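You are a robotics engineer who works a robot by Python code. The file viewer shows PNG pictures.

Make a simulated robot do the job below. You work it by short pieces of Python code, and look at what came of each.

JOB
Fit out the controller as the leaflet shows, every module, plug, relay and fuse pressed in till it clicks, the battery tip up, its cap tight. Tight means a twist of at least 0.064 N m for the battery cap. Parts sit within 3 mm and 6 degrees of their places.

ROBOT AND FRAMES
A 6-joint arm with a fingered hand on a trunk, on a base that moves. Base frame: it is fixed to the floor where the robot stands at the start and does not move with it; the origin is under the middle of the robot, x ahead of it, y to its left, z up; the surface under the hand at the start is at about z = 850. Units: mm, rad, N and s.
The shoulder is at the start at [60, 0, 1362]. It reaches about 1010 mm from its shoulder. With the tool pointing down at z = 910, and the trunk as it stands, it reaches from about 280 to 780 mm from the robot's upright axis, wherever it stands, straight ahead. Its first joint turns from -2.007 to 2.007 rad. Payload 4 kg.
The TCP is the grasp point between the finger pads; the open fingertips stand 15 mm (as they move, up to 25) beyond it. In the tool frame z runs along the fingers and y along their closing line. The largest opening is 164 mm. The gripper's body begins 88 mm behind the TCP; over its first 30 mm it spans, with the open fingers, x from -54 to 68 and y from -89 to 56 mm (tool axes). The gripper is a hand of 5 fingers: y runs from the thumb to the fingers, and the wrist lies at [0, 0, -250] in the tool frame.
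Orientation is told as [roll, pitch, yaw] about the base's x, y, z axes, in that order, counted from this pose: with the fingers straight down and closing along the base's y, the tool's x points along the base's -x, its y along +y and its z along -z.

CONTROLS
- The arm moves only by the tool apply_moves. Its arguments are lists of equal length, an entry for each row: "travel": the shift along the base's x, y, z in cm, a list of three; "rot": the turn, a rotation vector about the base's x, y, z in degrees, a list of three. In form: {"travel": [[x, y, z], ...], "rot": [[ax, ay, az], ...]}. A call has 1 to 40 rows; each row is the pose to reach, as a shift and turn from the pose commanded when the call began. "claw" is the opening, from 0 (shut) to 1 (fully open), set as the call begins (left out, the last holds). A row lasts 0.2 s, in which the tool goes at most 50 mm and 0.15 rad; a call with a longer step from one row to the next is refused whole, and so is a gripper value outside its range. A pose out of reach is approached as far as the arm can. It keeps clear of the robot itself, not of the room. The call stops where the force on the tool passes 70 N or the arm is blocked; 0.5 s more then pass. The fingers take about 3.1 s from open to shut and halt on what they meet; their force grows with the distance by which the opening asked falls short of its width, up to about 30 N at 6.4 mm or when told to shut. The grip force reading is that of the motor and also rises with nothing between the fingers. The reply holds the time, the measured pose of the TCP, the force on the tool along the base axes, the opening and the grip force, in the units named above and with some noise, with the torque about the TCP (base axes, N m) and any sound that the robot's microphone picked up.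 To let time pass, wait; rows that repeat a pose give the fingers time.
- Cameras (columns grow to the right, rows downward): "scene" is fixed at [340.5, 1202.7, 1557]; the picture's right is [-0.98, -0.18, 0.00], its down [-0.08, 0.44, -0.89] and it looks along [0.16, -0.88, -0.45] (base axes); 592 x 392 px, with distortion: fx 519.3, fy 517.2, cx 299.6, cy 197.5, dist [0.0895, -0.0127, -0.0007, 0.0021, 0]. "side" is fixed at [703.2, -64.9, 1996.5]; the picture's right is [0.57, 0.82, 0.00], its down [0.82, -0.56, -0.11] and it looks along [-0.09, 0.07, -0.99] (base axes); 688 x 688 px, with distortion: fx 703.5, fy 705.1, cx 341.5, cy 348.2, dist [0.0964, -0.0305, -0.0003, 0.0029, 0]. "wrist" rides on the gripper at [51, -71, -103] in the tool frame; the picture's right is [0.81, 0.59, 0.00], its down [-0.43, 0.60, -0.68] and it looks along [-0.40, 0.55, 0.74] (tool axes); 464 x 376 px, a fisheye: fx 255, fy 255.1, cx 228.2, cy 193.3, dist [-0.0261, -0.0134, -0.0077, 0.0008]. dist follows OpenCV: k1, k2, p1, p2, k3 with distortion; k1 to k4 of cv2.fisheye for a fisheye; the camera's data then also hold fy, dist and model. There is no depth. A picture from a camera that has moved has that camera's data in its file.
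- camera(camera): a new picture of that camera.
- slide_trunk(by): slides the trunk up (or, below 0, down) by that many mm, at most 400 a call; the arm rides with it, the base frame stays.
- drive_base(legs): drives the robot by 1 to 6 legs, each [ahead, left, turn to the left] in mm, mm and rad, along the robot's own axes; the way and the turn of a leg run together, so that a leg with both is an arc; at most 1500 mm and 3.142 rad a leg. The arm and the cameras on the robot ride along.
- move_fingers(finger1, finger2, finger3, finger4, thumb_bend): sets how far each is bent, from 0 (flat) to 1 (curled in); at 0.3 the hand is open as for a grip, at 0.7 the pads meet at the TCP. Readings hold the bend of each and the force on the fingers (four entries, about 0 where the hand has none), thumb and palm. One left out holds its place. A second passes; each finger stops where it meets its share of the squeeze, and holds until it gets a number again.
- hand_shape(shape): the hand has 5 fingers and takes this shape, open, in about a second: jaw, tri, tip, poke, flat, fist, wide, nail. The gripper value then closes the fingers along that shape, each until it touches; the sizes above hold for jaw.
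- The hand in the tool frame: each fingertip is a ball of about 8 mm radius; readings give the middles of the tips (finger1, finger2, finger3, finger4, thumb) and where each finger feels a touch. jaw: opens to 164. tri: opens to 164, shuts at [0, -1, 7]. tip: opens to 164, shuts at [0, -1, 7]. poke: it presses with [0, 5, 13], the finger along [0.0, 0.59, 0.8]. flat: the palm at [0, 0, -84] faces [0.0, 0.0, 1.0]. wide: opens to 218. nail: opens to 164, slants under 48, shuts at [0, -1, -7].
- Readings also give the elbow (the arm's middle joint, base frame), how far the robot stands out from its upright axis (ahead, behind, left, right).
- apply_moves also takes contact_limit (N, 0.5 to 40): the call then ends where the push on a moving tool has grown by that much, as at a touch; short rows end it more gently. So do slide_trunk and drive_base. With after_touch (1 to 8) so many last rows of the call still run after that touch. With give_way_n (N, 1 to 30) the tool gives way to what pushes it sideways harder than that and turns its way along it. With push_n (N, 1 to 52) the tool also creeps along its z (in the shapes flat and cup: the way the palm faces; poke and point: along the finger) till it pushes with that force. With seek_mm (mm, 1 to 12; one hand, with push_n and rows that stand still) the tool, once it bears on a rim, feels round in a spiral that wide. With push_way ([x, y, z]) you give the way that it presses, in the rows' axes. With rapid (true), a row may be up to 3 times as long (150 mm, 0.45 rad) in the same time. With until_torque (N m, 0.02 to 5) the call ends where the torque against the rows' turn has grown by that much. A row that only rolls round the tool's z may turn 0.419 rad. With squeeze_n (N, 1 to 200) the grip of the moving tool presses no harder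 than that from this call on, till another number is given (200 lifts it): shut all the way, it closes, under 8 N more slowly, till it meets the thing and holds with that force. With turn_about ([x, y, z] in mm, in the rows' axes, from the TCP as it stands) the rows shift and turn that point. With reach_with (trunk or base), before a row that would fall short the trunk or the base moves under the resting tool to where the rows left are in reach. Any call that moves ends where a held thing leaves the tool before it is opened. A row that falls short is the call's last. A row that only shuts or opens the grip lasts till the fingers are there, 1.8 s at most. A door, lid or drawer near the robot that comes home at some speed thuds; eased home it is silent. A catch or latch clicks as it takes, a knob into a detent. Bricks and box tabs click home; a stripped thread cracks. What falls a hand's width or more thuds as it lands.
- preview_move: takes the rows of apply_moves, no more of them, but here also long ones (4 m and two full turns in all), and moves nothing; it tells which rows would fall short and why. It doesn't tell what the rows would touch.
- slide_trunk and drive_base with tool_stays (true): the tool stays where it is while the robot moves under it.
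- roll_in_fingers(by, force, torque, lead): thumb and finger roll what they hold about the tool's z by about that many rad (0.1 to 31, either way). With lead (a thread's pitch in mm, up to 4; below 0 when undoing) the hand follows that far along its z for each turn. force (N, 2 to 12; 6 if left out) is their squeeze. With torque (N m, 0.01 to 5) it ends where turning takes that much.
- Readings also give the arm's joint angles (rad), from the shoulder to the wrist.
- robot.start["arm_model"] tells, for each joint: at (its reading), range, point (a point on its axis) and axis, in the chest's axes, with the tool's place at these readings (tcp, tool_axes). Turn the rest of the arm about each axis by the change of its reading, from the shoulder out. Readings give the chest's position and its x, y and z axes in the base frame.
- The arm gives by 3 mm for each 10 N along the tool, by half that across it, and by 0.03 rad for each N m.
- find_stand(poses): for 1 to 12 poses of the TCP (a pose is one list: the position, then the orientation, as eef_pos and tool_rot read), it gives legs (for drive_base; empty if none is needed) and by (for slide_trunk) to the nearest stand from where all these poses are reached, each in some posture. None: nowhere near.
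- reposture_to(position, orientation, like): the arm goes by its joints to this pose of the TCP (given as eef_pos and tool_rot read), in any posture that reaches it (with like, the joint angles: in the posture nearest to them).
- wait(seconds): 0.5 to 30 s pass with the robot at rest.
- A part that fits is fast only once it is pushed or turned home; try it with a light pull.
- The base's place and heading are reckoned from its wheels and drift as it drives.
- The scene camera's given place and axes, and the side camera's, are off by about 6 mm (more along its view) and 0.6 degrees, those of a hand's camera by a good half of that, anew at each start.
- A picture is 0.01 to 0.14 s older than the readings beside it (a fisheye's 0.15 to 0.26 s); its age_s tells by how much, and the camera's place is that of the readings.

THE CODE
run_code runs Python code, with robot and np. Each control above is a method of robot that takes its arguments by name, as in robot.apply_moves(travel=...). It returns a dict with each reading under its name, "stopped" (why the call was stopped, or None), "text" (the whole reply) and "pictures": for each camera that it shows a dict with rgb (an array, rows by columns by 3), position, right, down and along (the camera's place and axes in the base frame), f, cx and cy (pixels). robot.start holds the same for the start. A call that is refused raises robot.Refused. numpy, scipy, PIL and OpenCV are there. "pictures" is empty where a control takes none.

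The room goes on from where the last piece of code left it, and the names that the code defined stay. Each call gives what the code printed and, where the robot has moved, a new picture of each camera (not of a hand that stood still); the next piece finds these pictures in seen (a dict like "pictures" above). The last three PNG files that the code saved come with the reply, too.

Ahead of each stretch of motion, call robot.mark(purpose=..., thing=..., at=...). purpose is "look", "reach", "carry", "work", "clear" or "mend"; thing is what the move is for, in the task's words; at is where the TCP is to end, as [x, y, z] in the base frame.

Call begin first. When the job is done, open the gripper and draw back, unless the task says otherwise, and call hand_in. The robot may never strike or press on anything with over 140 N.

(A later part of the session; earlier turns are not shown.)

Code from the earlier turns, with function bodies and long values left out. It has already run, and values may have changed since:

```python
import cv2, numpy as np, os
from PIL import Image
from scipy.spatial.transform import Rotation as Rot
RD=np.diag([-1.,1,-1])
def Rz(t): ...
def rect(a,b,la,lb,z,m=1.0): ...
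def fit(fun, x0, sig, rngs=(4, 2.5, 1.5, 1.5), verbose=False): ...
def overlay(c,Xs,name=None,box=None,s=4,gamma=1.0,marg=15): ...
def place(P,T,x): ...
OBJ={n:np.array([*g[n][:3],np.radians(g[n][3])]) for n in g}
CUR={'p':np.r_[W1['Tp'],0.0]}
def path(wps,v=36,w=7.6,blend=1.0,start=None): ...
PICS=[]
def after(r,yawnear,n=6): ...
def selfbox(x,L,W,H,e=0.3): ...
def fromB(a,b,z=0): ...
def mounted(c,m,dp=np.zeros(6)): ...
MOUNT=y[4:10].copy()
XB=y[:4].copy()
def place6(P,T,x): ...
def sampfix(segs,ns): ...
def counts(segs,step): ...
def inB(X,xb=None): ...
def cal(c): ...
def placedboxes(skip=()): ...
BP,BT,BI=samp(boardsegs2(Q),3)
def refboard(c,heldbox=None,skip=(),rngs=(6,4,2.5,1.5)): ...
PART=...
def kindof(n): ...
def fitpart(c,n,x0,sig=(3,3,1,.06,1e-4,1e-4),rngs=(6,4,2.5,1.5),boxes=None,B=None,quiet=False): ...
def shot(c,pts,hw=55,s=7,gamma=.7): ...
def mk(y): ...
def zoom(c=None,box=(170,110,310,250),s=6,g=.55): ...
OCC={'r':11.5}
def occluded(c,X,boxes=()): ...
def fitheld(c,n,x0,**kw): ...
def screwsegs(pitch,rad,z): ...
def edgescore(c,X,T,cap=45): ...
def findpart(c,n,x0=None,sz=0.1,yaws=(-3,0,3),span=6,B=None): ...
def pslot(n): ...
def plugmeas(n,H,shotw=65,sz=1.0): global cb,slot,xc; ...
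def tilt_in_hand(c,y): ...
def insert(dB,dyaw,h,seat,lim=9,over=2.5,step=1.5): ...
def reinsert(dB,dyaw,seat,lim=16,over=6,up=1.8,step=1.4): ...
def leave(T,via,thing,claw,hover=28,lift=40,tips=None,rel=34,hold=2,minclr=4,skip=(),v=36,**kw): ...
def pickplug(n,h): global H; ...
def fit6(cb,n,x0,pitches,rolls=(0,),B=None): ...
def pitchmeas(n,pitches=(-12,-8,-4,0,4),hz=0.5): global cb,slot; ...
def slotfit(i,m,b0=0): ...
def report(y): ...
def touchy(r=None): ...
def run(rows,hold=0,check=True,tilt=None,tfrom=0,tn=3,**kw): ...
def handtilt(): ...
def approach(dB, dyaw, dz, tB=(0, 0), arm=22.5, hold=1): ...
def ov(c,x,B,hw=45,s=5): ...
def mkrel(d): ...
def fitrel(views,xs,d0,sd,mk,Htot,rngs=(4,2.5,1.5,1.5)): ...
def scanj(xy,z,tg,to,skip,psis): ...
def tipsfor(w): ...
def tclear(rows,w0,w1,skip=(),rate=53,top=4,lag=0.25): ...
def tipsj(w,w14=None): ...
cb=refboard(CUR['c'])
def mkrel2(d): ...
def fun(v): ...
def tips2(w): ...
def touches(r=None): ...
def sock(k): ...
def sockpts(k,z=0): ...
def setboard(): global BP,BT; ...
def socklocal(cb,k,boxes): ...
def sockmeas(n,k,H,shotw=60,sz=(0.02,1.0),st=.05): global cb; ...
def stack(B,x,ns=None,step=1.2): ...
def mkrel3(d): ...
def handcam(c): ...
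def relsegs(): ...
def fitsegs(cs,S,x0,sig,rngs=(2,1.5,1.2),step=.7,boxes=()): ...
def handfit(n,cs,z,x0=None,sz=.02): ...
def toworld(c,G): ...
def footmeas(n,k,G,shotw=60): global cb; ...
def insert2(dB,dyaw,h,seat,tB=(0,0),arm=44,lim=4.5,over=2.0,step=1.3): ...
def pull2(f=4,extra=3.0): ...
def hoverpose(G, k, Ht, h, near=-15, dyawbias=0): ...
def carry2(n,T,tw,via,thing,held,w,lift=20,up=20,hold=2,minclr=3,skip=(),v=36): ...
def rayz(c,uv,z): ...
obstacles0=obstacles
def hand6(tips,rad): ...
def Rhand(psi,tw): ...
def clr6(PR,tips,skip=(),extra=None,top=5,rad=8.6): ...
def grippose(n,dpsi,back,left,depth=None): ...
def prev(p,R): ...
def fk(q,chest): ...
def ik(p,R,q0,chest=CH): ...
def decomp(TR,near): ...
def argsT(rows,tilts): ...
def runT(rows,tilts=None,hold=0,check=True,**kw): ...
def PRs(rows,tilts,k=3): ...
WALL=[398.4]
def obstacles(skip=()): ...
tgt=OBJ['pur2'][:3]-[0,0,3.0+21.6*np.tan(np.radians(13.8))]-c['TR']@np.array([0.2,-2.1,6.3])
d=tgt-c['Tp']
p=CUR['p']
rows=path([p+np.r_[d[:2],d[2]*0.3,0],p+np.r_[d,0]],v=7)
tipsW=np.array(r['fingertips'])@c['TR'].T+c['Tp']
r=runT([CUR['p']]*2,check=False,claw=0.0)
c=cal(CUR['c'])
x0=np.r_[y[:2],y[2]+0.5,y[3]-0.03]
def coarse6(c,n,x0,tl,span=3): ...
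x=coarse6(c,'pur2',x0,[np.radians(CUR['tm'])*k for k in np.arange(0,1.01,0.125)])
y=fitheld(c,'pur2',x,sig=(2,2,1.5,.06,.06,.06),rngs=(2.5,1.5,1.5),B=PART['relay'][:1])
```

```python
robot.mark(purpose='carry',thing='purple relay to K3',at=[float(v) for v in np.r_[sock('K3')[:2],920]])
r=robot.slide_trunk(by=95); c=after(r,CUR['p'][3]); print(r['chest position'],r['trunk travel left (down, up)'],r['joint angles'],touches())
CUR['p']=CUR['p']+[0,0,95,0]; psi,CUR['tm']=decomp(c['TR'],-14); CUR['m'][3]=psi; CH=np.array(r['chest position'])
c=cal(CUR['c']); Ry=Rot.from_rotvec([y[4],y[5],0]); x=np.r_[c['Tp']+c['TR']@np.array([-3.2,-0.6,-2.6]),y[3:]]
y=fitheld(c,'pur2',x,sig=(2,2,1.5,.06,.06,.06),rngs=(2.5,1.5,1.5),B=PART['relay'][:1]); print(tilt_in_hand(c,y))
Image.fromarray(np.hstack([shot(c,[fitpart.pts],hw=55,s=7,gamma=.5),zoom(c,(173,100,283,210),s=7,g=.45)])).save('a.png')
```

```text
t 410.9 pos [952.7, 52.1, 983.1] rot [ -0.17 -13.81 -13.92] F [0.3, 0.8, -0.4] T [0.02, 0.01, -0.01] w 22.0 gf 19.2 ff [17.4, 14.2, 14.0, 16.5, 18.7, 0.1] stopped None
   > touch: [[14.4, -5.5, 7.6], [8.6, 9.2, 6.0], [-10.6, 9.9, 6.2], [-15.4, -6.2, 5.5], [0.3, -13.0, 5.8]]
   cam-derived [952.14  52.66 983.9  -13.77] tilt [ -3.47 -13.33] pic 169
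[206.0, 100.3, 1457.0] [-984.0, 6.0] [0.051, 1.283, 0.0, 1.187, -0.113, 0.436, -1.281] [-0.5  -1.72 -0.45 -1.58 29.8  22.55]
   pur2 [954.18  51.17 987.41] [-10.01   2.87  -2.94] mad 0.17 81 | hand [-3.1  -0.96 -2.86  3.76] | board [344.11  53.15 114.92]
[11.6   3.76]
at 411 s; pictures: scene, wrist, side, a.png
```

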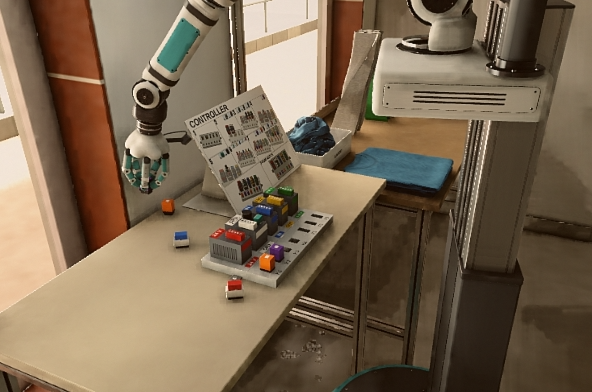

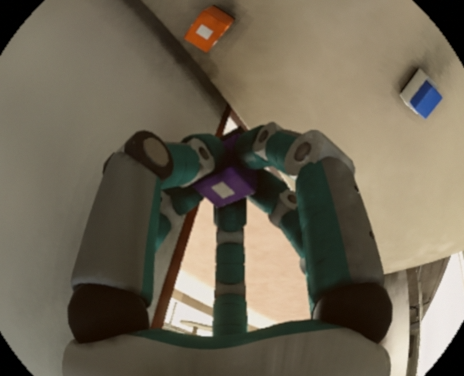

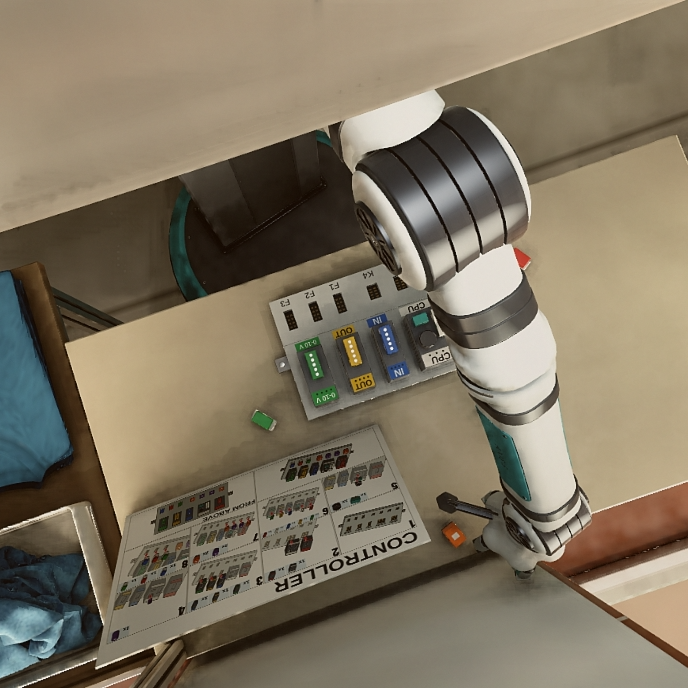

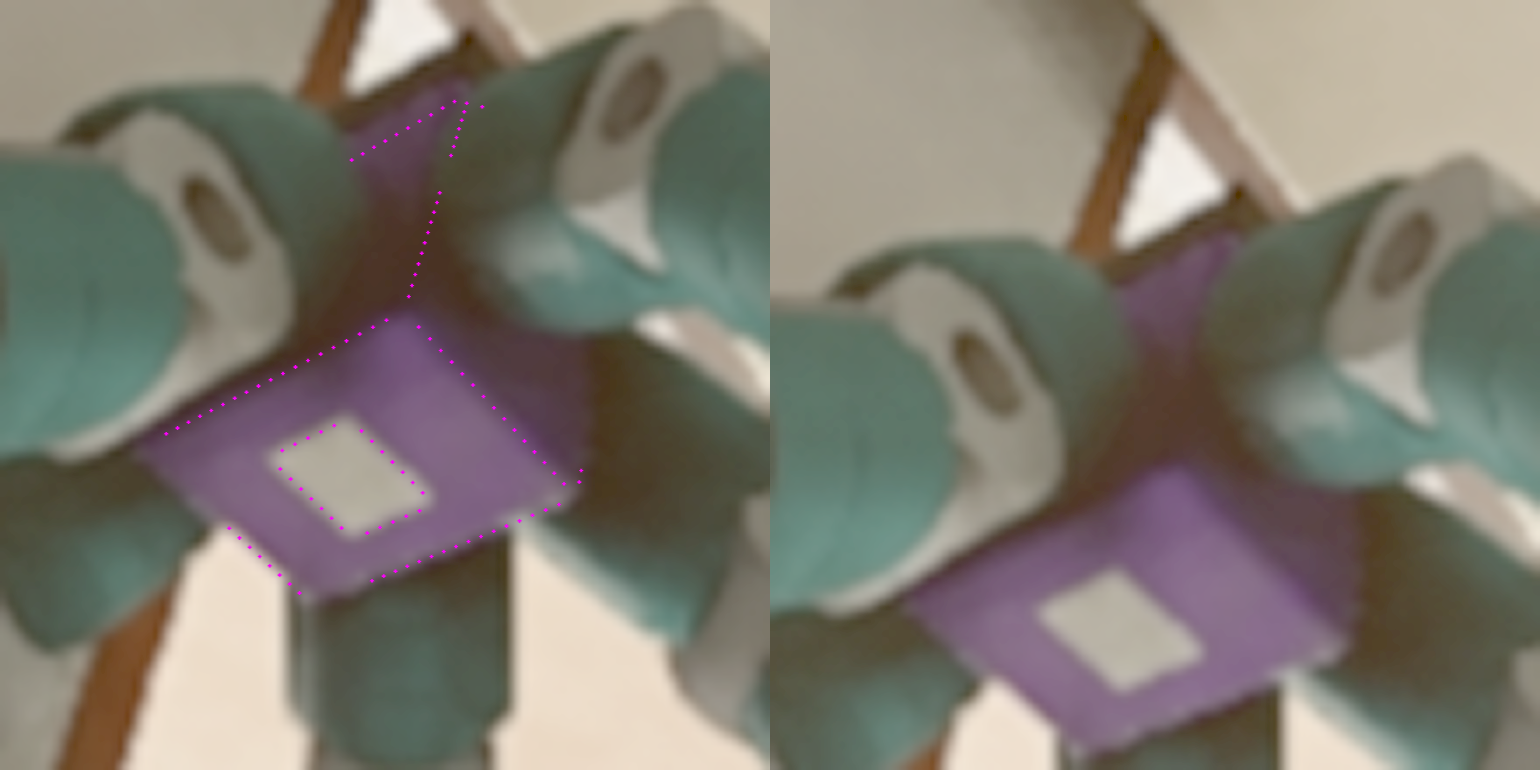

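```python
def relsegsT():
    L,W,Hb=26.8/2,20.55/2,27.9
    return [((-L+2,W,0),(L-2,W,0)),((L,-W+2,0),(L,W-2,0)),((-L+2.5,-W,0),(L-3,-W,0)),((-L,-W+2,0),(-L,W-2,0)),((-L+1.5,-W,-Hb),(-L+13,-W,-Hb)),((-L,W,-3),(-L,W,-13))]+rect(0,0,8.2,10.05,1.0,1.0)
x0=np.array([3.1,-1.2,2.8,np.radians(3.5),np.radians(0.3),np.radians(11.8)])
for sz in (0.02,1.5):
    Gt=fitsegs([CUR['c']],relsegsT(),x0,(2,2,sz,.05,.05,.05),rngs=(2.5,1.5,1.2)); print(Gt[:3],np.degrees(Gt[3:]),fit.mad,np.degrees(fit.sd[3:]))
    print(' centre at tip level',place6(np.array([[0,0,-(Gt[2]+6.2)/np.cos(Gt[5])]]),np.zeros((1,3)),Gt)[0][0])
d=handcam(CUR['c']); X,T,bx,_=stack(PART['relay'],Gt); d2=dict(d); d2.pop('tips')
Image.fromarray(shot(d,[X[~occluded(d2,X,bx)]],hw=55,s=9,gamma=.5)).save('a.png')
# the same fit on the upright relay before the grip
for i in (166,167):
    c=cal(PICS[i]); g=fitsegs([PICS[i]],relsegsT(),np.array([0.9,-2.4,1.2,np.radians(4.5),np.radians(-1),np.radians(13.8)]),(2,2,1.5,.05,.05,.05),rngs=(2.5,1.5,1.2)); w=toworld(c,g); print(i,g[:3],np.degrees(g[3:]),'world',w[:3],np.degrees(w[3:]),fit.mad)
    Image.fromarray(fitsegs.im[0]).save('b.png')
```

```text
[ 3.16 -0.97  2.8 ] [ 4.13  3.74 11.43] 0.19040195617737127 [0.62 0.56 0.35]
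 centre at tip level [ 1.34 -0.37 -6.18]
[ 1.72 -2.71  5.46] [ 4.28  1.07 12.36] 0.16092536721175232 [0.54 0.5  0.45]
 centre at tip level [-0.83 -2.49 -6.2 ]
166 [ 0.61 -2.89  0.66] [ 4.87 -1.18 13.51] world [951.76  49.37 890.79] [-9.09 -1.37 -0.05] 0.15552551148764307
167 [ 1.46 -2.24  1.09] [ 6.01  0.94 13.45] world [953.24  50.05 890.79] [-7.74  0.66 -0.6 ] 0.12818446085623414
at 411 s; pictures: a.png, b.png
```

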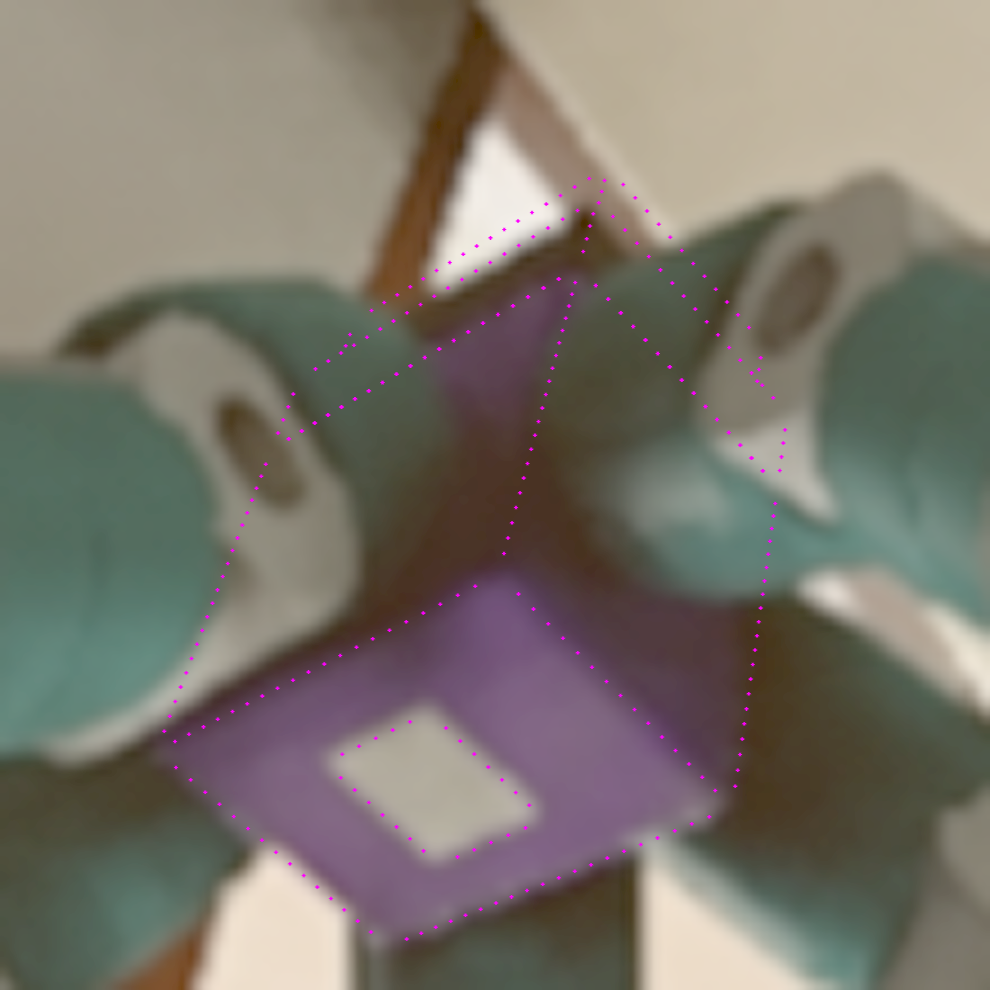

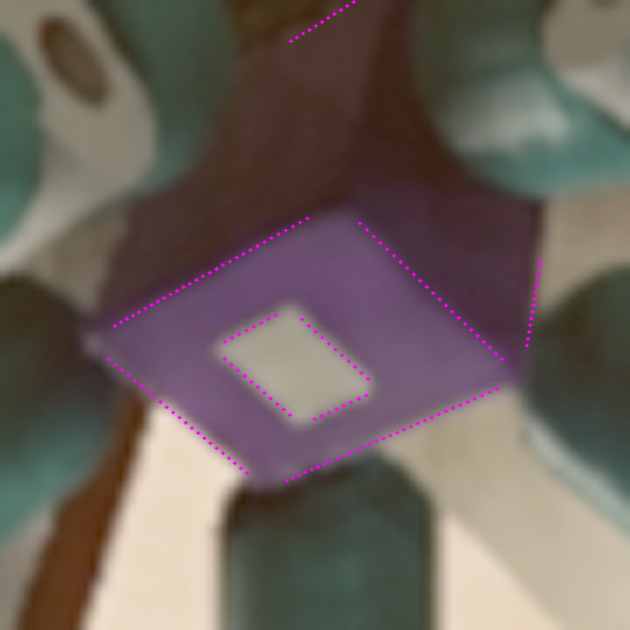

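```python
for z in (3.3,3.8,4.3):
    Gt=fitsegs([CUR['c']],relsegsT(),np.array([2.6,-1.7,z,np.radians(4.2),np.radians(1.0),np.radians(12)]),(2,2,.02,.05,.05,.05),rngs=(1.5,1.5,1.2)); print(Gt[:3],np.degrees(Gt[3:]),'%.2f'%fit.mad,place6(np.array([[0,0,-(Gt[2]+6.2)/np.cos(Gt[5])],[0,0,-43]]),np.zeros((2,3)),Gt)[0].round(2).tolist())
    if z==3.8: G=Gt.copy()
def hoverT(G,k,Ht,h,near=-15):
    Rp=Rot.from_rotvec([G[4],G[5],0]).as_matrix()@Rz(G[3]); R=Rz(XB[3])@Rp.T; psi,tw=decomp(R@RD,near)
    foot=place6(np.array([[0,0,-Ht]]),np.zeros((1,3)),G)[0][0]; return np.r_[sock(k)+[0,0,h]-R@foot,psi],tw
def heldpts(n,G):
    B=PART[kindof(n)]; P=np.array([[sx*b[0]/2,sy*b[1]/2,z] for b in B for sx in(-1,0,1) for sy in(-1,1) for z in b[2:4]]); return place6(P,P*0,G)[0]@RD
def inplane(rows,tilts,q0=None):
    # take the sideways part out of the tilt while the wrist is near straight
    out=[]; q=np.array(CUR['c']['rd']['joint angles']) if q0 is None else q0; Q=[]
    for p,t in zip(rows,tilts):
        w=p[:3]+Rhand(p[3],t)@[0,0,-250]; e=(p[:2]-(CH[:2]+[59,0])); e/=np.linalg.norm(e); n=np.array([-e[1],e[0]]); tin=n*(n@t)
        q=ik(p[:3],Rhand(p[3],tin),np.r_[q[:4],0,q[5:]],CH); k=np.clip((abs(q[5])-0.13)/0.22,0,1); k=k*k*(3-2*k); out.append(tin+(t-tin)*k)
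    out=np.array(out); q=np.array(CUR['c']['rd']['joint angles'])
    for p,t in zip(rows,out): q=ik(p[:3],Rhand(p[3],t),q,CH); Q.append(q)
    return out,np.array(Q)
T,tw=hoverT(G,'K3',43,6.0); print(T,tw)
rows=path([np.r_[fromB(280,55)[:2],1008,-15],np.r_[fromB(90,47)[:2],1016,-17],np.r_[fromB(-5,44)[:2],1012,-18],np.r_[T[:2],975,T[3]],T+[0,0,20,0],T],v=36)
s=np.linspace(0,1,len(rows))[:,None]; tl=CUR['t']+(tw-CUR['t'])*np.clip(s*1.6,0,1); tl,Q=inplane(rows,tl)
print(np.c_[rows,tl,Q[:,3:]].round(2))
print(clr6(PRs(rows,tl),tips2(19),skip=['pur2','table'],extra=heldpts('pur2',G)))
print(robot.preview_move(**argsT(rows,tl))['text'][:300])
Ts=T-[0,0,14.5,0]; print('seated',clr6([(Ts[:3],Rhand(T[3],tw))],CUR['c']['rd']['fingertips'],skip=['pur2'],top=3),clr6([(Ts[:3],Rhand(T[3],tw))],tipsj(34),skip=['pur2'],top=3))
```

```text
[ 2.89 -1.33  3.3 ] [ 4.27  3.44 11.62] 0.19 [[0.94, -0.75, -6.18], [-5.77, 1.24, -38.74]]
[ 2.62 -1.72  3.8 ] [ 4.94  2.3  11.46] 0.22 [[0.6, -1.31, -6.19], [-5.92, -0.0, -38.31]]
[ 2.35 -2.07  4.3 ] [ 5.05  1.89 11.62] 0.23 [[0.19, -1.72, -6.19], [-6.31, -0.66, -37.8]]
[558.85 151.52 917.18 -20.04] [-6.08 -9.98]
[[ 940.86   55.8   989.14  -14.35   -3.65  -13.52    1.26   -0.13    0.4    -1.25]
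 [ 915.23   63.14  998.96  -14.7    -3.92  -13.11    1.39   -0.17    0.35   -1.19]
 [ 881.52   72.03 1007.57  -15.11   -3.4   -12.74    1.54   -0.19    0.29   -1.16]
 [ 846.3    80.12 1010.    -15.5    -1.8   -12.4     1.68   -0.12    0.22   -1.21]
 [ 810.87   88.1  1011.53  -15.88   -0.38  -12.      1.8    -0.01    0.15   -1.3 ]
 [ 775.44   96.08 1013.06  -16.26   -0.1   -11.54    1.91    0.      0.09   -1.3 ]
 [ 740.01  104.06 1014.57  -16.65    0.09  -11.05    2.02    0.01    0.03   -1.28]
 [ 704.6   112.12 1015.39  -17.03    0.28  -10.53    2.12   -0.01   -0.03   -1.24]
 [ 669.24  120.41 1014.35  -17.41    0.5    -9.96    2.21   -0.     -0.1    -1.21]
 [ 634.1   128.8  1012.21  -17.82    0.31   -9.48    2.3     0.05   -0.16   -1.23]
 [ 601.64  137.71 1002.27  -18.52   -2.91   -9.62    2.36    0.31   -0.26   -1.39]
 [ 573.51  146.74  982.94  -19.5    -6.01   -9.97    2.38    0.44   -0.35   -1.39]
 [ 559.83  151.2   954.54  -20.     -6.08   -9.98    2.34    0.39   -0.41   -1.29]
 [ 558.87  151.52  928.23  -20.04   -6.08   -9.98    2.29    0.36   -0.44   -1.26]
 [ 558.85  151.52  917.18  -20.04   -6.08   -9.98    2.26    0.36   -0.45   -1.26]]
[('pur1', (5.3, 'f2', 44)), ('board', (6.0, 'held', 44)), ('wall', (10.5, 'f4', 0)), ('leaflet', (17.1, 'cam', 0)), ('card', (21.0, 'held', 31))]
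every row is in reach
fingertips at the last pose, as now bent (base frame): [[541.0, 152.0, 905.0], [557.0, 168.0, 907.0], [575.0, 162.0, 911.0], [577.0, 139.0, 914.0], [555.0, 136.0, 910.0]]
seated [('pur1', (-0.1, 'f2', 0)), ('board', (11.5, 'f1', 0)), ('cpu', (17.3, 'f4', 0))] [('pur1', (-1.2, 'f2', 0)), ('board', (10.3, 'f1', 0)), ('cpu', (15.6, 'f4', 0))]
at 411 s; pictures: scene, wrist, side
```

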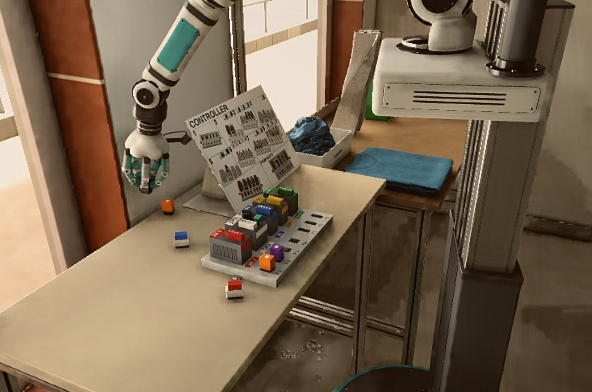

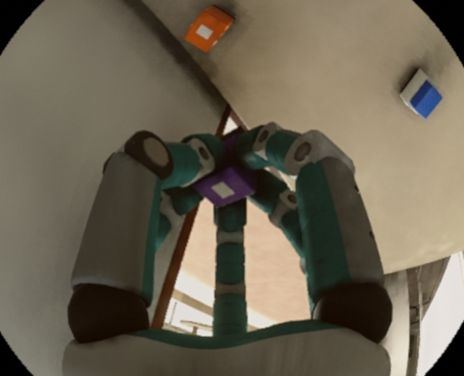

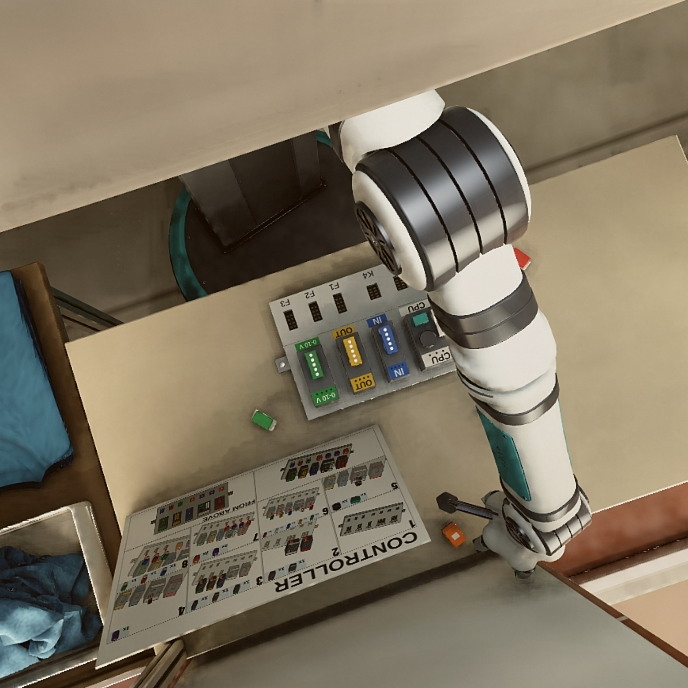

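```python
r=runT(rows,tl,hold=2)
print(touches())
def tiltfit(G,z,cs=None,rngs=(2,1.5,1.2),sz=.02):
    g=fitsegs(cs or [CUR['c']],relsegsT(),np.r_[G[:2],z,G[3:]],(2,2,sz,.05,.05,.05),rngs=rngs); print('   in hand',g[:3],np.degrees(g[3:]),'mad %.2f'%fit.mad,'foot',place6(np.array([[0,0,-43.]]),np.zeros((1,3)),g)[0][0]); return g
G2=tiltfit(G,3.8); m=footmeas('pur2','K3',G2); Image.fromarray(zoom(CUR['c'],(183,100,283,210),s=8,g=.5)).save('b.png')
```

```text
t 414.5 pos [560.3, 151.1, 917.6] rot [ -2.64 -11.4  -19.48] F [0.0, 0.0, -0.3] T [0.02, -0.01, 0.03] w 22.9 gf 21.9 ff [21.8, 17.4, 15.5, 19.3, 22.8, 0.1] stopped None
   > mean force: [0.2, 0.32, -0.58]
   > touch: [[14.4, -5.7, 6.8], [9.5, 7.6, 5.3], [-9.5, 8.6, 5.7], [-15.3, -6.3, 4.8], [0.1, -13.3, 6.2]]
   > joints allow a turn about the tool's z of: [4.189, -1.745]
   cam-derived [560.12 153.04 917.13 -19.56] tilt [-6.2 -9.8] pic 170
   psi -19.82 tilt [-6.22 -9.79] q [-0.297, 1.159, 0.0, 2.257, 0.368, -0.436, -1.274]
[-0.45 -2.6  -0.55 -2.65 29.7  21.4 ]
   in hand [ 3.03 -2.43  3.8 ] [2.9  1.16 8.01] mad 0.18 foot [ -2.96  -1.56 -38.77]
   board fit: cam shift [-1.  -2.2 -0.7] [0.26 0.19 0.22] n 645 mad 0.18
   socket local [-0.41 -0.04] 0.23 mad 0.09 94
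      {'foot': array([ 3.44, -2.34,  5.41]), 'top': array([ 1.24, -1.27, 48.34]), 'dyaw': np.float64(-1.6715081563624636), 'tB': array([-1.43, -2.93])} 
      touch [-0.45 -2.6  -0.55 -2.65 29.7  21.4 ]
at 415 s; pictures: scene, wrist, side, a.png, b.png
```

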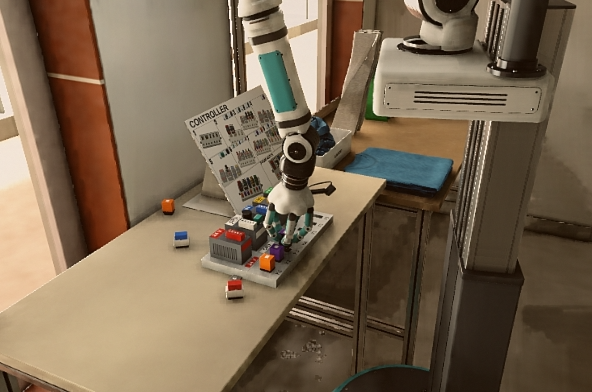

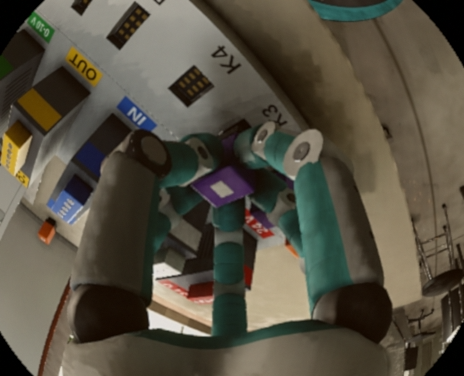

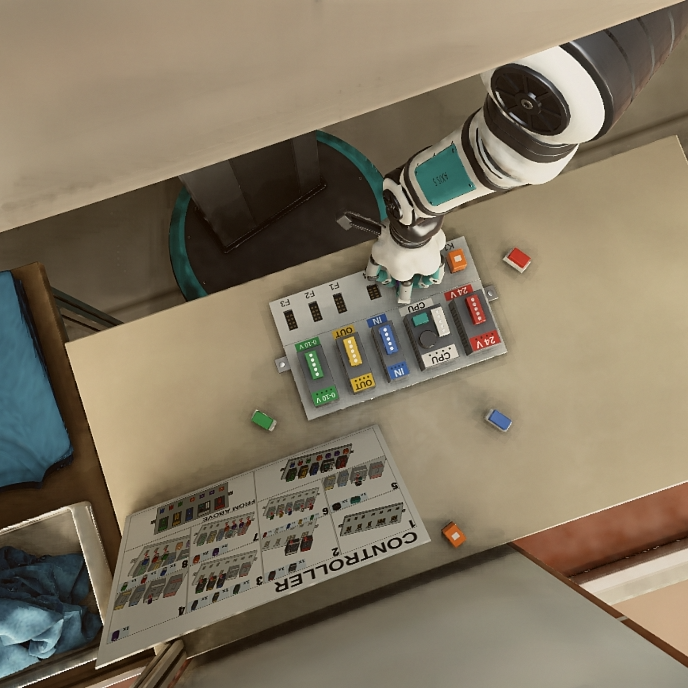

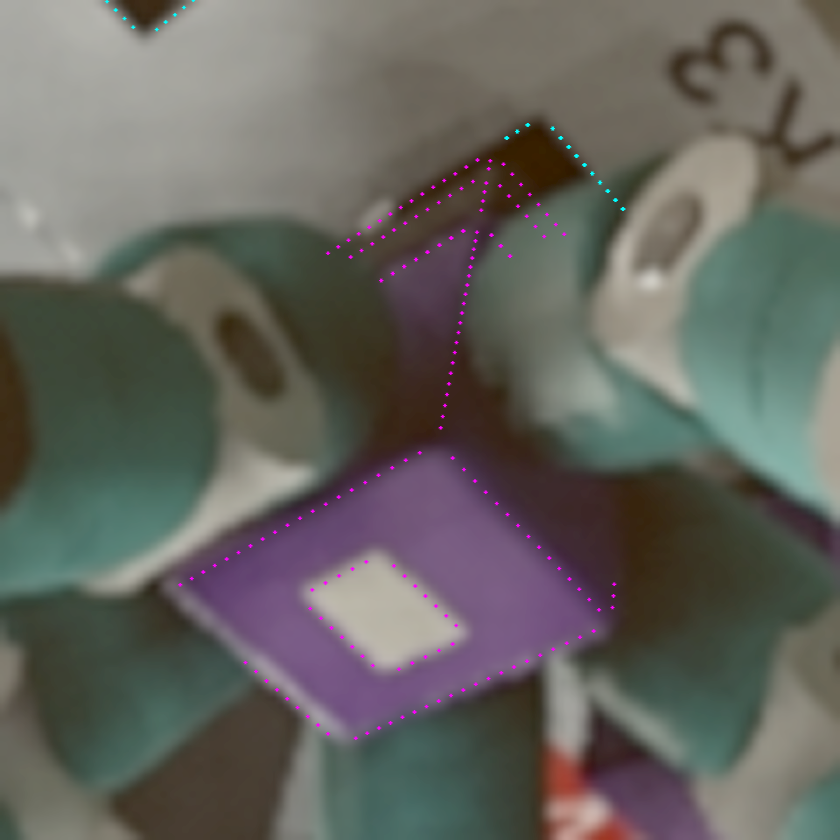

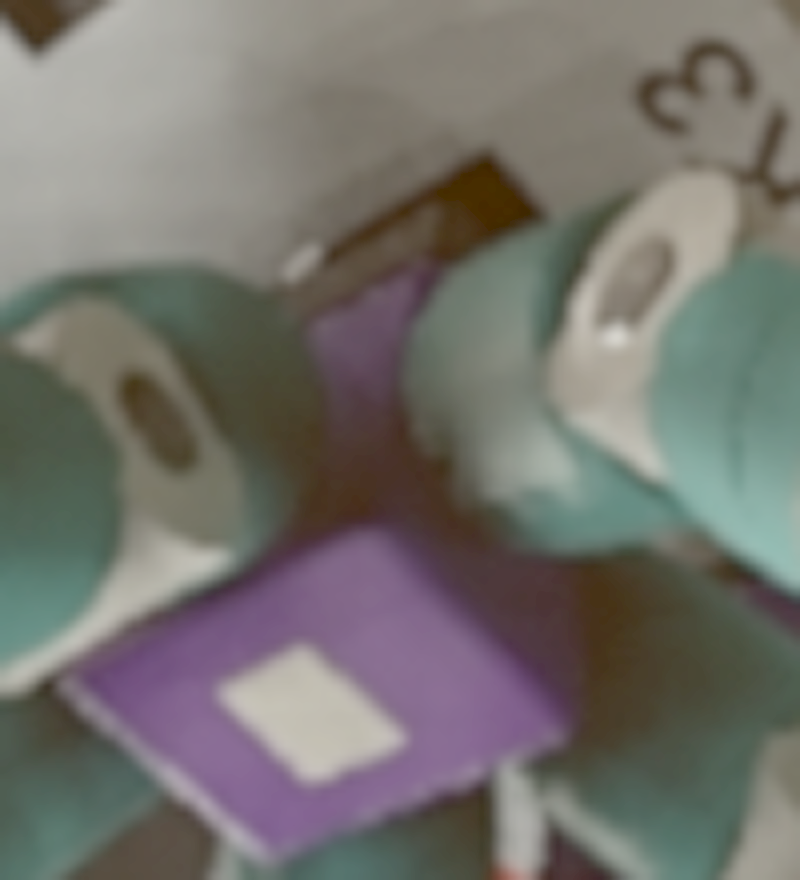

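```python
def relsegsT2():
    L,W,Hb=26.8/2,20.55/2,27.9; L2,W2=13.7,10.7
    return [((-L+2,W,0),(L-2,W,0)),((L,-W+2,0),(L,W-2,0)),((-L+2.5,-W,0),(L-3,-W,0)),((-L,-W+2,0),(-L,W-2,0)),((-L2+1.5,-W2,-Hb),(-L2+12,-W2,-Hb)),((-L2+.3,W2-.3,-3),(-L2+.3,W2-.3,-11)),
            ((-L2+.3,-W2+.3,-29),(-L2+.3,-W2+.3,-34.5)),((-L2+.3,-W2+.3,-21),(-L2+.3,-W2+.3,-27))]+rect(0,0,8.2,10.05,1.0,1.0)
ims=[]
for z in (3.0,3.8,4.6):
    g=fitsegs([CUR['c']],relsegsT2(),np.r_[G2[:2]+np.array([-.54,-.7])*(z-3.8),z,G2[3],np.radians([1,9])],(2,2,.02,.05,.05,.05),rngs=(2,1.5,1.2),step=.5)
    print(g[:3],np.degrees(g[3:]),'%.2f'%fit.mad,place6(np.array([[0,0,-(g[2]+6.2)/np.cos(g[5])],[0,0,-43]]),np.zeros((2,3)),g)[0].round(2).tolist())
    if z==3.8: G3=g.copy()
    m=footmeas('pur2','K3',g)
d=handcam(CUR['c']); P,T_=sampfix(relsegsT2(),counts(relsegsT2(),1)); Image.fromarray(overlay(d,[place6(P,T_,G3)[0]],None,box=(183,105,273,215),s=9,gamma=.5)).save('b.png')
```

```text
[ 3.45 -1.88  3.  ] [2.71 1.67 7.51] 0.19 [[2.24, -1.61, -6.2], [-2.17, -0.63, -39.61]]
   board fit: cam shift [-0.99 -2.19 -0.69] [0.26 0.2  0.21] n 650 mad 0.18
   socket local [-0.41 -0.06] 0.25 mad 0.11 109
      {'foot': array([ 4.45, -1.49,  4.72]), 'top': array([ 1.86, -0.77, 47.63]), 'dyaw': np.float64(-1.8040546446448218), 'tB': array([-0.96, -3.46])} 
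      touch [-0.45 -2.6  -0.55 -2.65 29.7  21.4 ]
[ 3.03 -2.41  3.8 ] [2.63 1.68 8.09] 0.18 [[1.61, -2.11, -6.2], [-3.02, -1.15, -38.75]]
   board fit: cam shift [-1.01 -2.19 -0.7 ] [0.26 0.19 0.22] n 645 mad 0.18
   socket local [-0.42 -0.04] 0.23 mad 0.09 94
      {'foot': array([ 3.41, -1.92,  5.4 ]), 'top': array([ 1.24, -1.25, 48.34]), 'dyaw': np.float64(-1.886356790151737), 'tB': array([-0.9 , -2.89])} 
      touch [-0.45 -2.6  -0.55 -2.65 29.7  21.4 ]
[ 2.6  -2.94  4.6 ] [2.29 1.81 8.67] 0.18 [[0.95, -2.59, -6.19], [-3.88, -1.58, -37.89]]
   board fit: cam shift [-1.02 -2.2  -0.71] [0.26 0.19 0.22] n 639 mad 0.18
   socket local [-0.42 -0.05] 0.23 mad 0.09 94
      {'foot': array([ 2.37, -2.24,  6.09]), 'top': array([ 0.62, -1.69, 49.05]), 'dyaw': np.float64(-2.2250129733752573), 'tB': array([-0.73, -2.33])} 
      touch [-0.45 -2.6  -0.55 -2.65 29.7  21.4 ]
at 415 s; pictures: a.png, b.png
```

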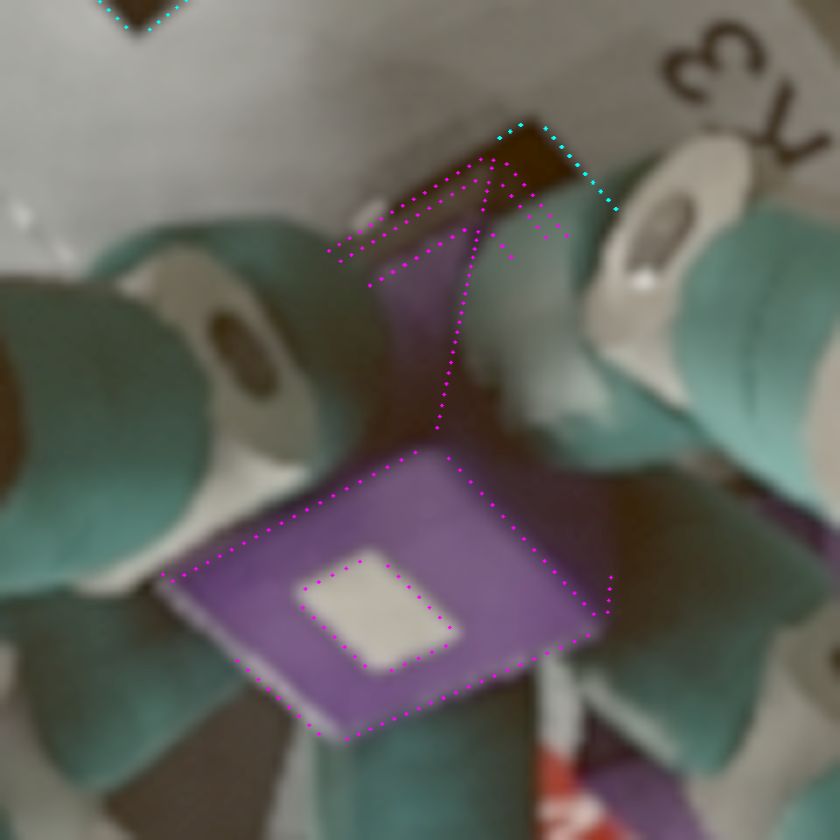

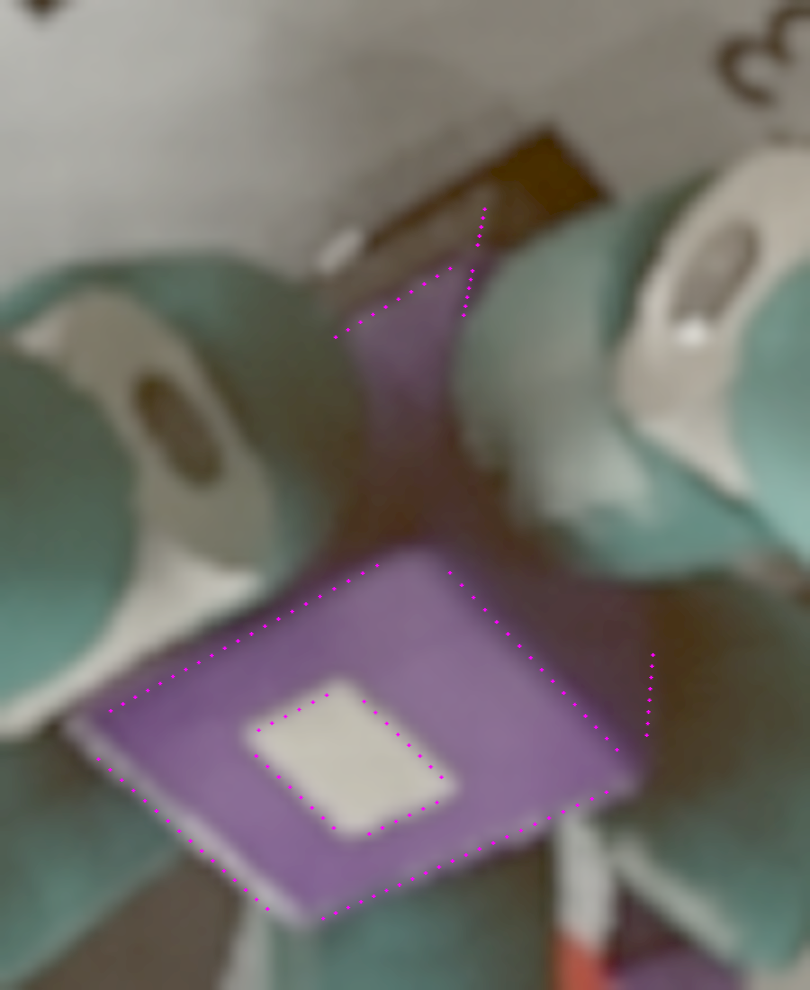

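```python
def corrpose(G,Ht,dB,dyaw,tB):
    R0=Rhand(CUR['p'][3],CUR['t']); f=R0@RD@place6(np.array([[0,0,-Ht]]),np.zeros((1,3)),G)[0][0]
    dR=Rz(np.radians(dyaw))@Rot.from_rotvec(np.radians(Rz(XB[3])@np.r_[tB,0])).as_matrix(); psi,t=decomp(dR@R0,CUR['p'][3])
    return np.r_[CUR['p'][:3]+f-dR@f+Rz(XB[3])@np.r_[dB,0],psi],t
def approachT(G,Ht,dB,dyaw,tB,dz):
    p1,t1=corrpose(G,Ht,dB,dyaw,tB); p=CUR['p']; t=CUR['t']
    return runT([p+(p1-p)*0.6-[0,0,dz*.4,0],p1-[0,0,dz,0]],[t+(t1-t)*.6,t1],hold=1,check=False)
def insertT(G,Ht,dB,dyaw,tB,h,seat,lim=5,over=2.0,step=1.3):
    p1,t1=corrpose(G,Ht,dB,dyaw,tB); p=CUR['p']; t=CUR['t']; z0=CUR['m'][2]; za=max(0,min(h-2.2,3.0))
    rows=[p+(p1-p)*0.5-[0,0,za*.4,0],p1-[0,0,za,0]]; tl=[(t+t1)/2,t1]; z=za
    if za==0 and np.abs(p1-p).max()<0.7: rows=[];tl=[]
    while z<h+seat+over: z+=2.0 if z<h-4 else step; rows.append(p1-[0,0,z,0]); tl.append(t1)
    r=runT(rows,tl,contact_limit=lim,check=False); print('   sunk %.1f of %.1f'%(z0-CUR['m'][2],h+seat), 'SNAP' if 'snap' in r['text'] else 'no sound'); return r
def pullT(f=4,extra=3.0):
    p=CUR['p']; Fz=max(0,CUR['c']['rd']['contact_force'][2]); d0=Fz*0.33; d=d0+extra
    zs=list(np.linspace(0,d0,int(np.ceil(d0/3))+1)[1:]) if d0>1 else []; z=zs[-1] if zs else 0
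    while z<d: z+=1.2; zs.append(z)
    z0=CUR['m'][2]; r=runT([p+[0,0,z,0] for z in zs],contact_limit=f,check=False); print('   rose %.2f Fz %.1f'%(CUR['m'][2]-z0,r['contact_force'][2])); return r
def tiltfit2(G,z,rngs=(2,1.5,1.2),sz=.02):
    g=fitsegs([CUR['c']],relsegsT2(),np.r_[G[:2],z,G[3:]],(2,2,sz,.05,.05,.05),rngs=rngs,step=.5); print('   in hand',g[:3],np.degrees(g[3:]),'mad %.2f'%fit.mad,place6(np.array([[0,0,-(g[2]+6.2)/np.cos(g[5])],[0,0,-43]]),np.zeros((2,3)),g)[0].round(2).tolist()); return g
G=g.copy()
robot.mark(purpose='work',thing='purple relay into K3',at=[558.,152.,904.])
r=approachT(G,43,(-2.3,2.2),1.7,(0.7,2.3),3.0)
G=tiltfit2(G,4.6); m=footmeas('pur2','K3',G)
```

```text
t 415.2 pos [559.5, 153.8, 914.0] rot [ -1.83  -9.05 -18.39] F [-0.3, 0.3, 0.0] T [0.0, 0.02, 0.0] w 22.9 gf 21.5 ff [21.8, 17.2, 15.7, 19.4, 23.4, 0.0] stopped None
   > touch: [[14.1, -6.1, 7.4], [9.3, 7.7, 5.7], [-10.5, 8.9, 6.4], [-15.1, -7.2, 4.7], [-0.1, -12.9, 6.2]]
   > joints allow a turn about the tool's z of: [4.189, -1.745]
   cam-derived [558.85 153.29 914.25 -18.31] tilt [-4.53 -8.06] pic 171
   psi -18.45 tilt [-4.54 -8.06] q [-0.274, 1.161, 0.0, 2.244, 0.3, -0.396, -1.258]
   in hand [ 2.56 -3.04  4.6 ] [2.3  1.87 8.42] mad 0.22 [[0.96, -2.68, -6.19], [-3.74, -1.64, -37.91]]
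   board fit: cam shift [ 0.39 -1.44  1.59] [-0.1  -0.27 -0.04] n 605 mad 0.19
   socket local [-0.25 -0.08] 0.16 mad 0.14 139
      {'foot': array([ 1.18, -0.75,  5.4 ]), 'top': array([ 0.47, -0.79, 48.4 ]), 'dyaw': np.float64(-1.0729286694404152), 'tB': array([ 0.05, -0.95])} 
      touch [-0.5  -2.3  -0.55 -2.65 29.2  21.2 ]
at 415 s; pictures: scene, wrist, side, a.png
```

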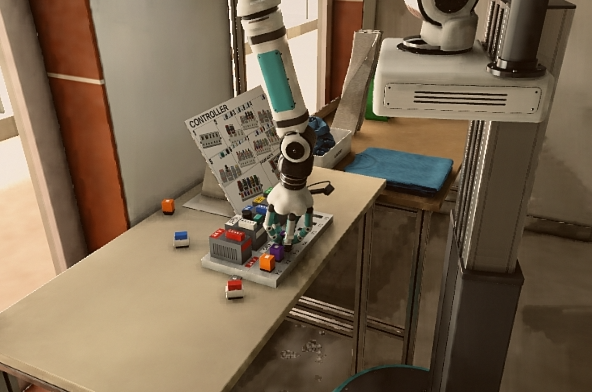

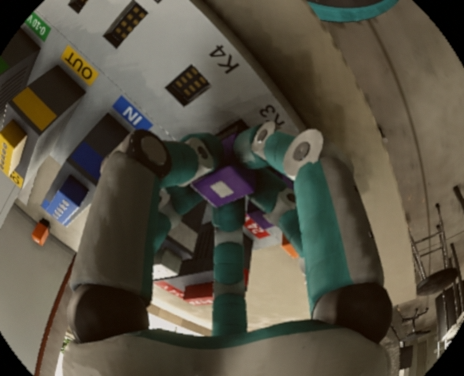

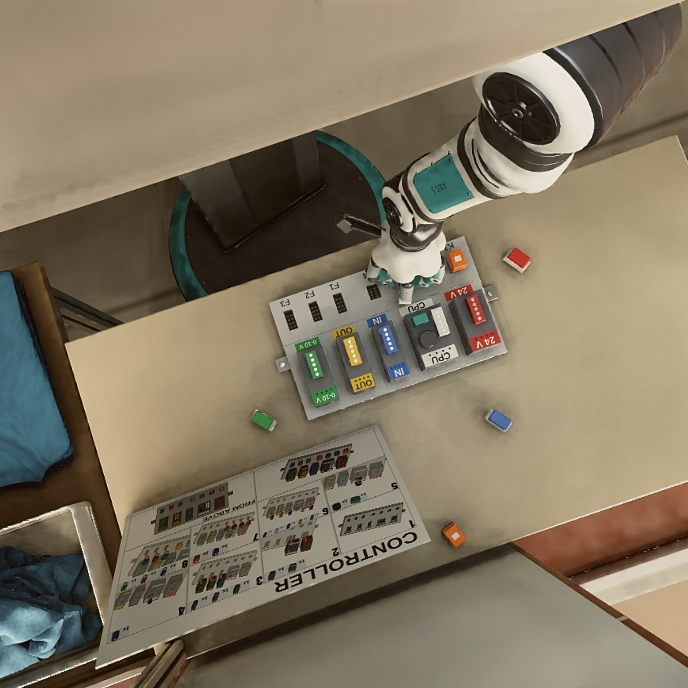

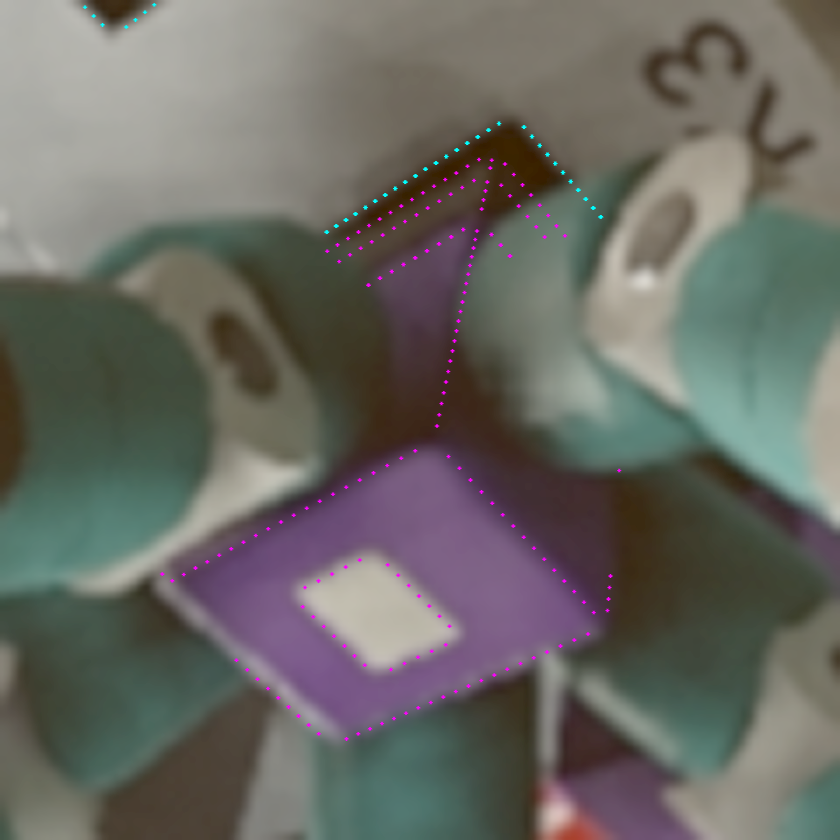

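```python
def labelsegs(): return None
def fitplane(c,hb,d0=None,rs=.0012):
    # camera pose from the flat board features only (sockets, labels), then with modules
    cm=lambda d: mounted(c,MOUNT,d); flat=np.abs(BP[:,2])<0.1; inner=flat&(np.abs(BP[:,0])<95)&(np.abs(BP[:,1])<163)
    bx=placedboxes([n for n in ('pur2',)])+[hb]
    d=fit(lambda d:[(cm(d),*place(BP[inner],BT[inner],XB),bx)],np.zeros(6) if d0 is None else d0,[2,2,2,rs,rs,rs*1.5],rngs=(4,2.5,1.5,1.2)); print('   plane fit',d[:3],np.degrees(d[3:]),fit.n,'%.2f'%fit.mad,fit.sd[:3])
    cb=cm(d); cb['Tp']=cal(c)['Tp']+d[:3]; cb['TR']=Rot.from_rotvec(d[3:]).as_matrix()@cal(c)['TR']; return cb,d
for i in (170,171):
    y=toworld(cal(PICS[i]),G); hb=selfbox(y,29,23,43,-1); print(i,PICS[i]['rd']['eef_pos'],cal(PICS[i])['Tp'])
    for d0 in (None,np.r_[-1,-1.5,0,np.radians([.1,.1,.15])]):
        c2,d=fitplane(PICS[i],hb,d0); y=toworld(c2,G); foot=place6(np.array([[0,0,-43.]]),np.zeros((1,3)),y)[0][0]; print('      foot',inB(foot)-inB(sock('K3')))
X=place(BP,BT,XB)[0]; X=X[~occluded(c2,X,placedboxes(['pur2'])+[hb])]
Image.fromarray(overlay(c2,[X],None,box=(0,0,330,220),s=4,gamma=.7)).save('a.png')
Image.fromarray(overlay(cb,[refboard.pts],None,box=(0,0,330,220),s=4,gamma=.7)).save('b.png')
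```

```text
170 [560.3, 151.1, 917.6] [560.12 153.04 917.13]
   plane fit [-0.76 -2.17 -0.94] [0.13 0.1  0.05] 189 0.12 [0.12 0.06 0.14]
      foot [ 2.39 -2.34  5.88]
   plane fit [-0.81 -2.21 -0.78] [0.21 0.18 0.11] 189 0.11 [0.11 0.06 0.13]
      foot [ 2.29 -2.35  6.03]
171 [559.5, 153.8, 914.0] [558.85 153.29 914.25]
   plane fit [ 0.61 -1.52  1.69] [-0.02 -0.07 -0.06] 174 0.13 [0.1  0.06 0.14]
      foot [ 1.03 -0.83  5.5 ]
   plane fit [ 0.6  -1.56  1.82] [ 0.05  0.02 -0.01] 174 0.13 [0.1  0.06 0.13]
      foot [ 0.96 -0.84  5.62]
at 415 s; pictures: a.png, b.png
```

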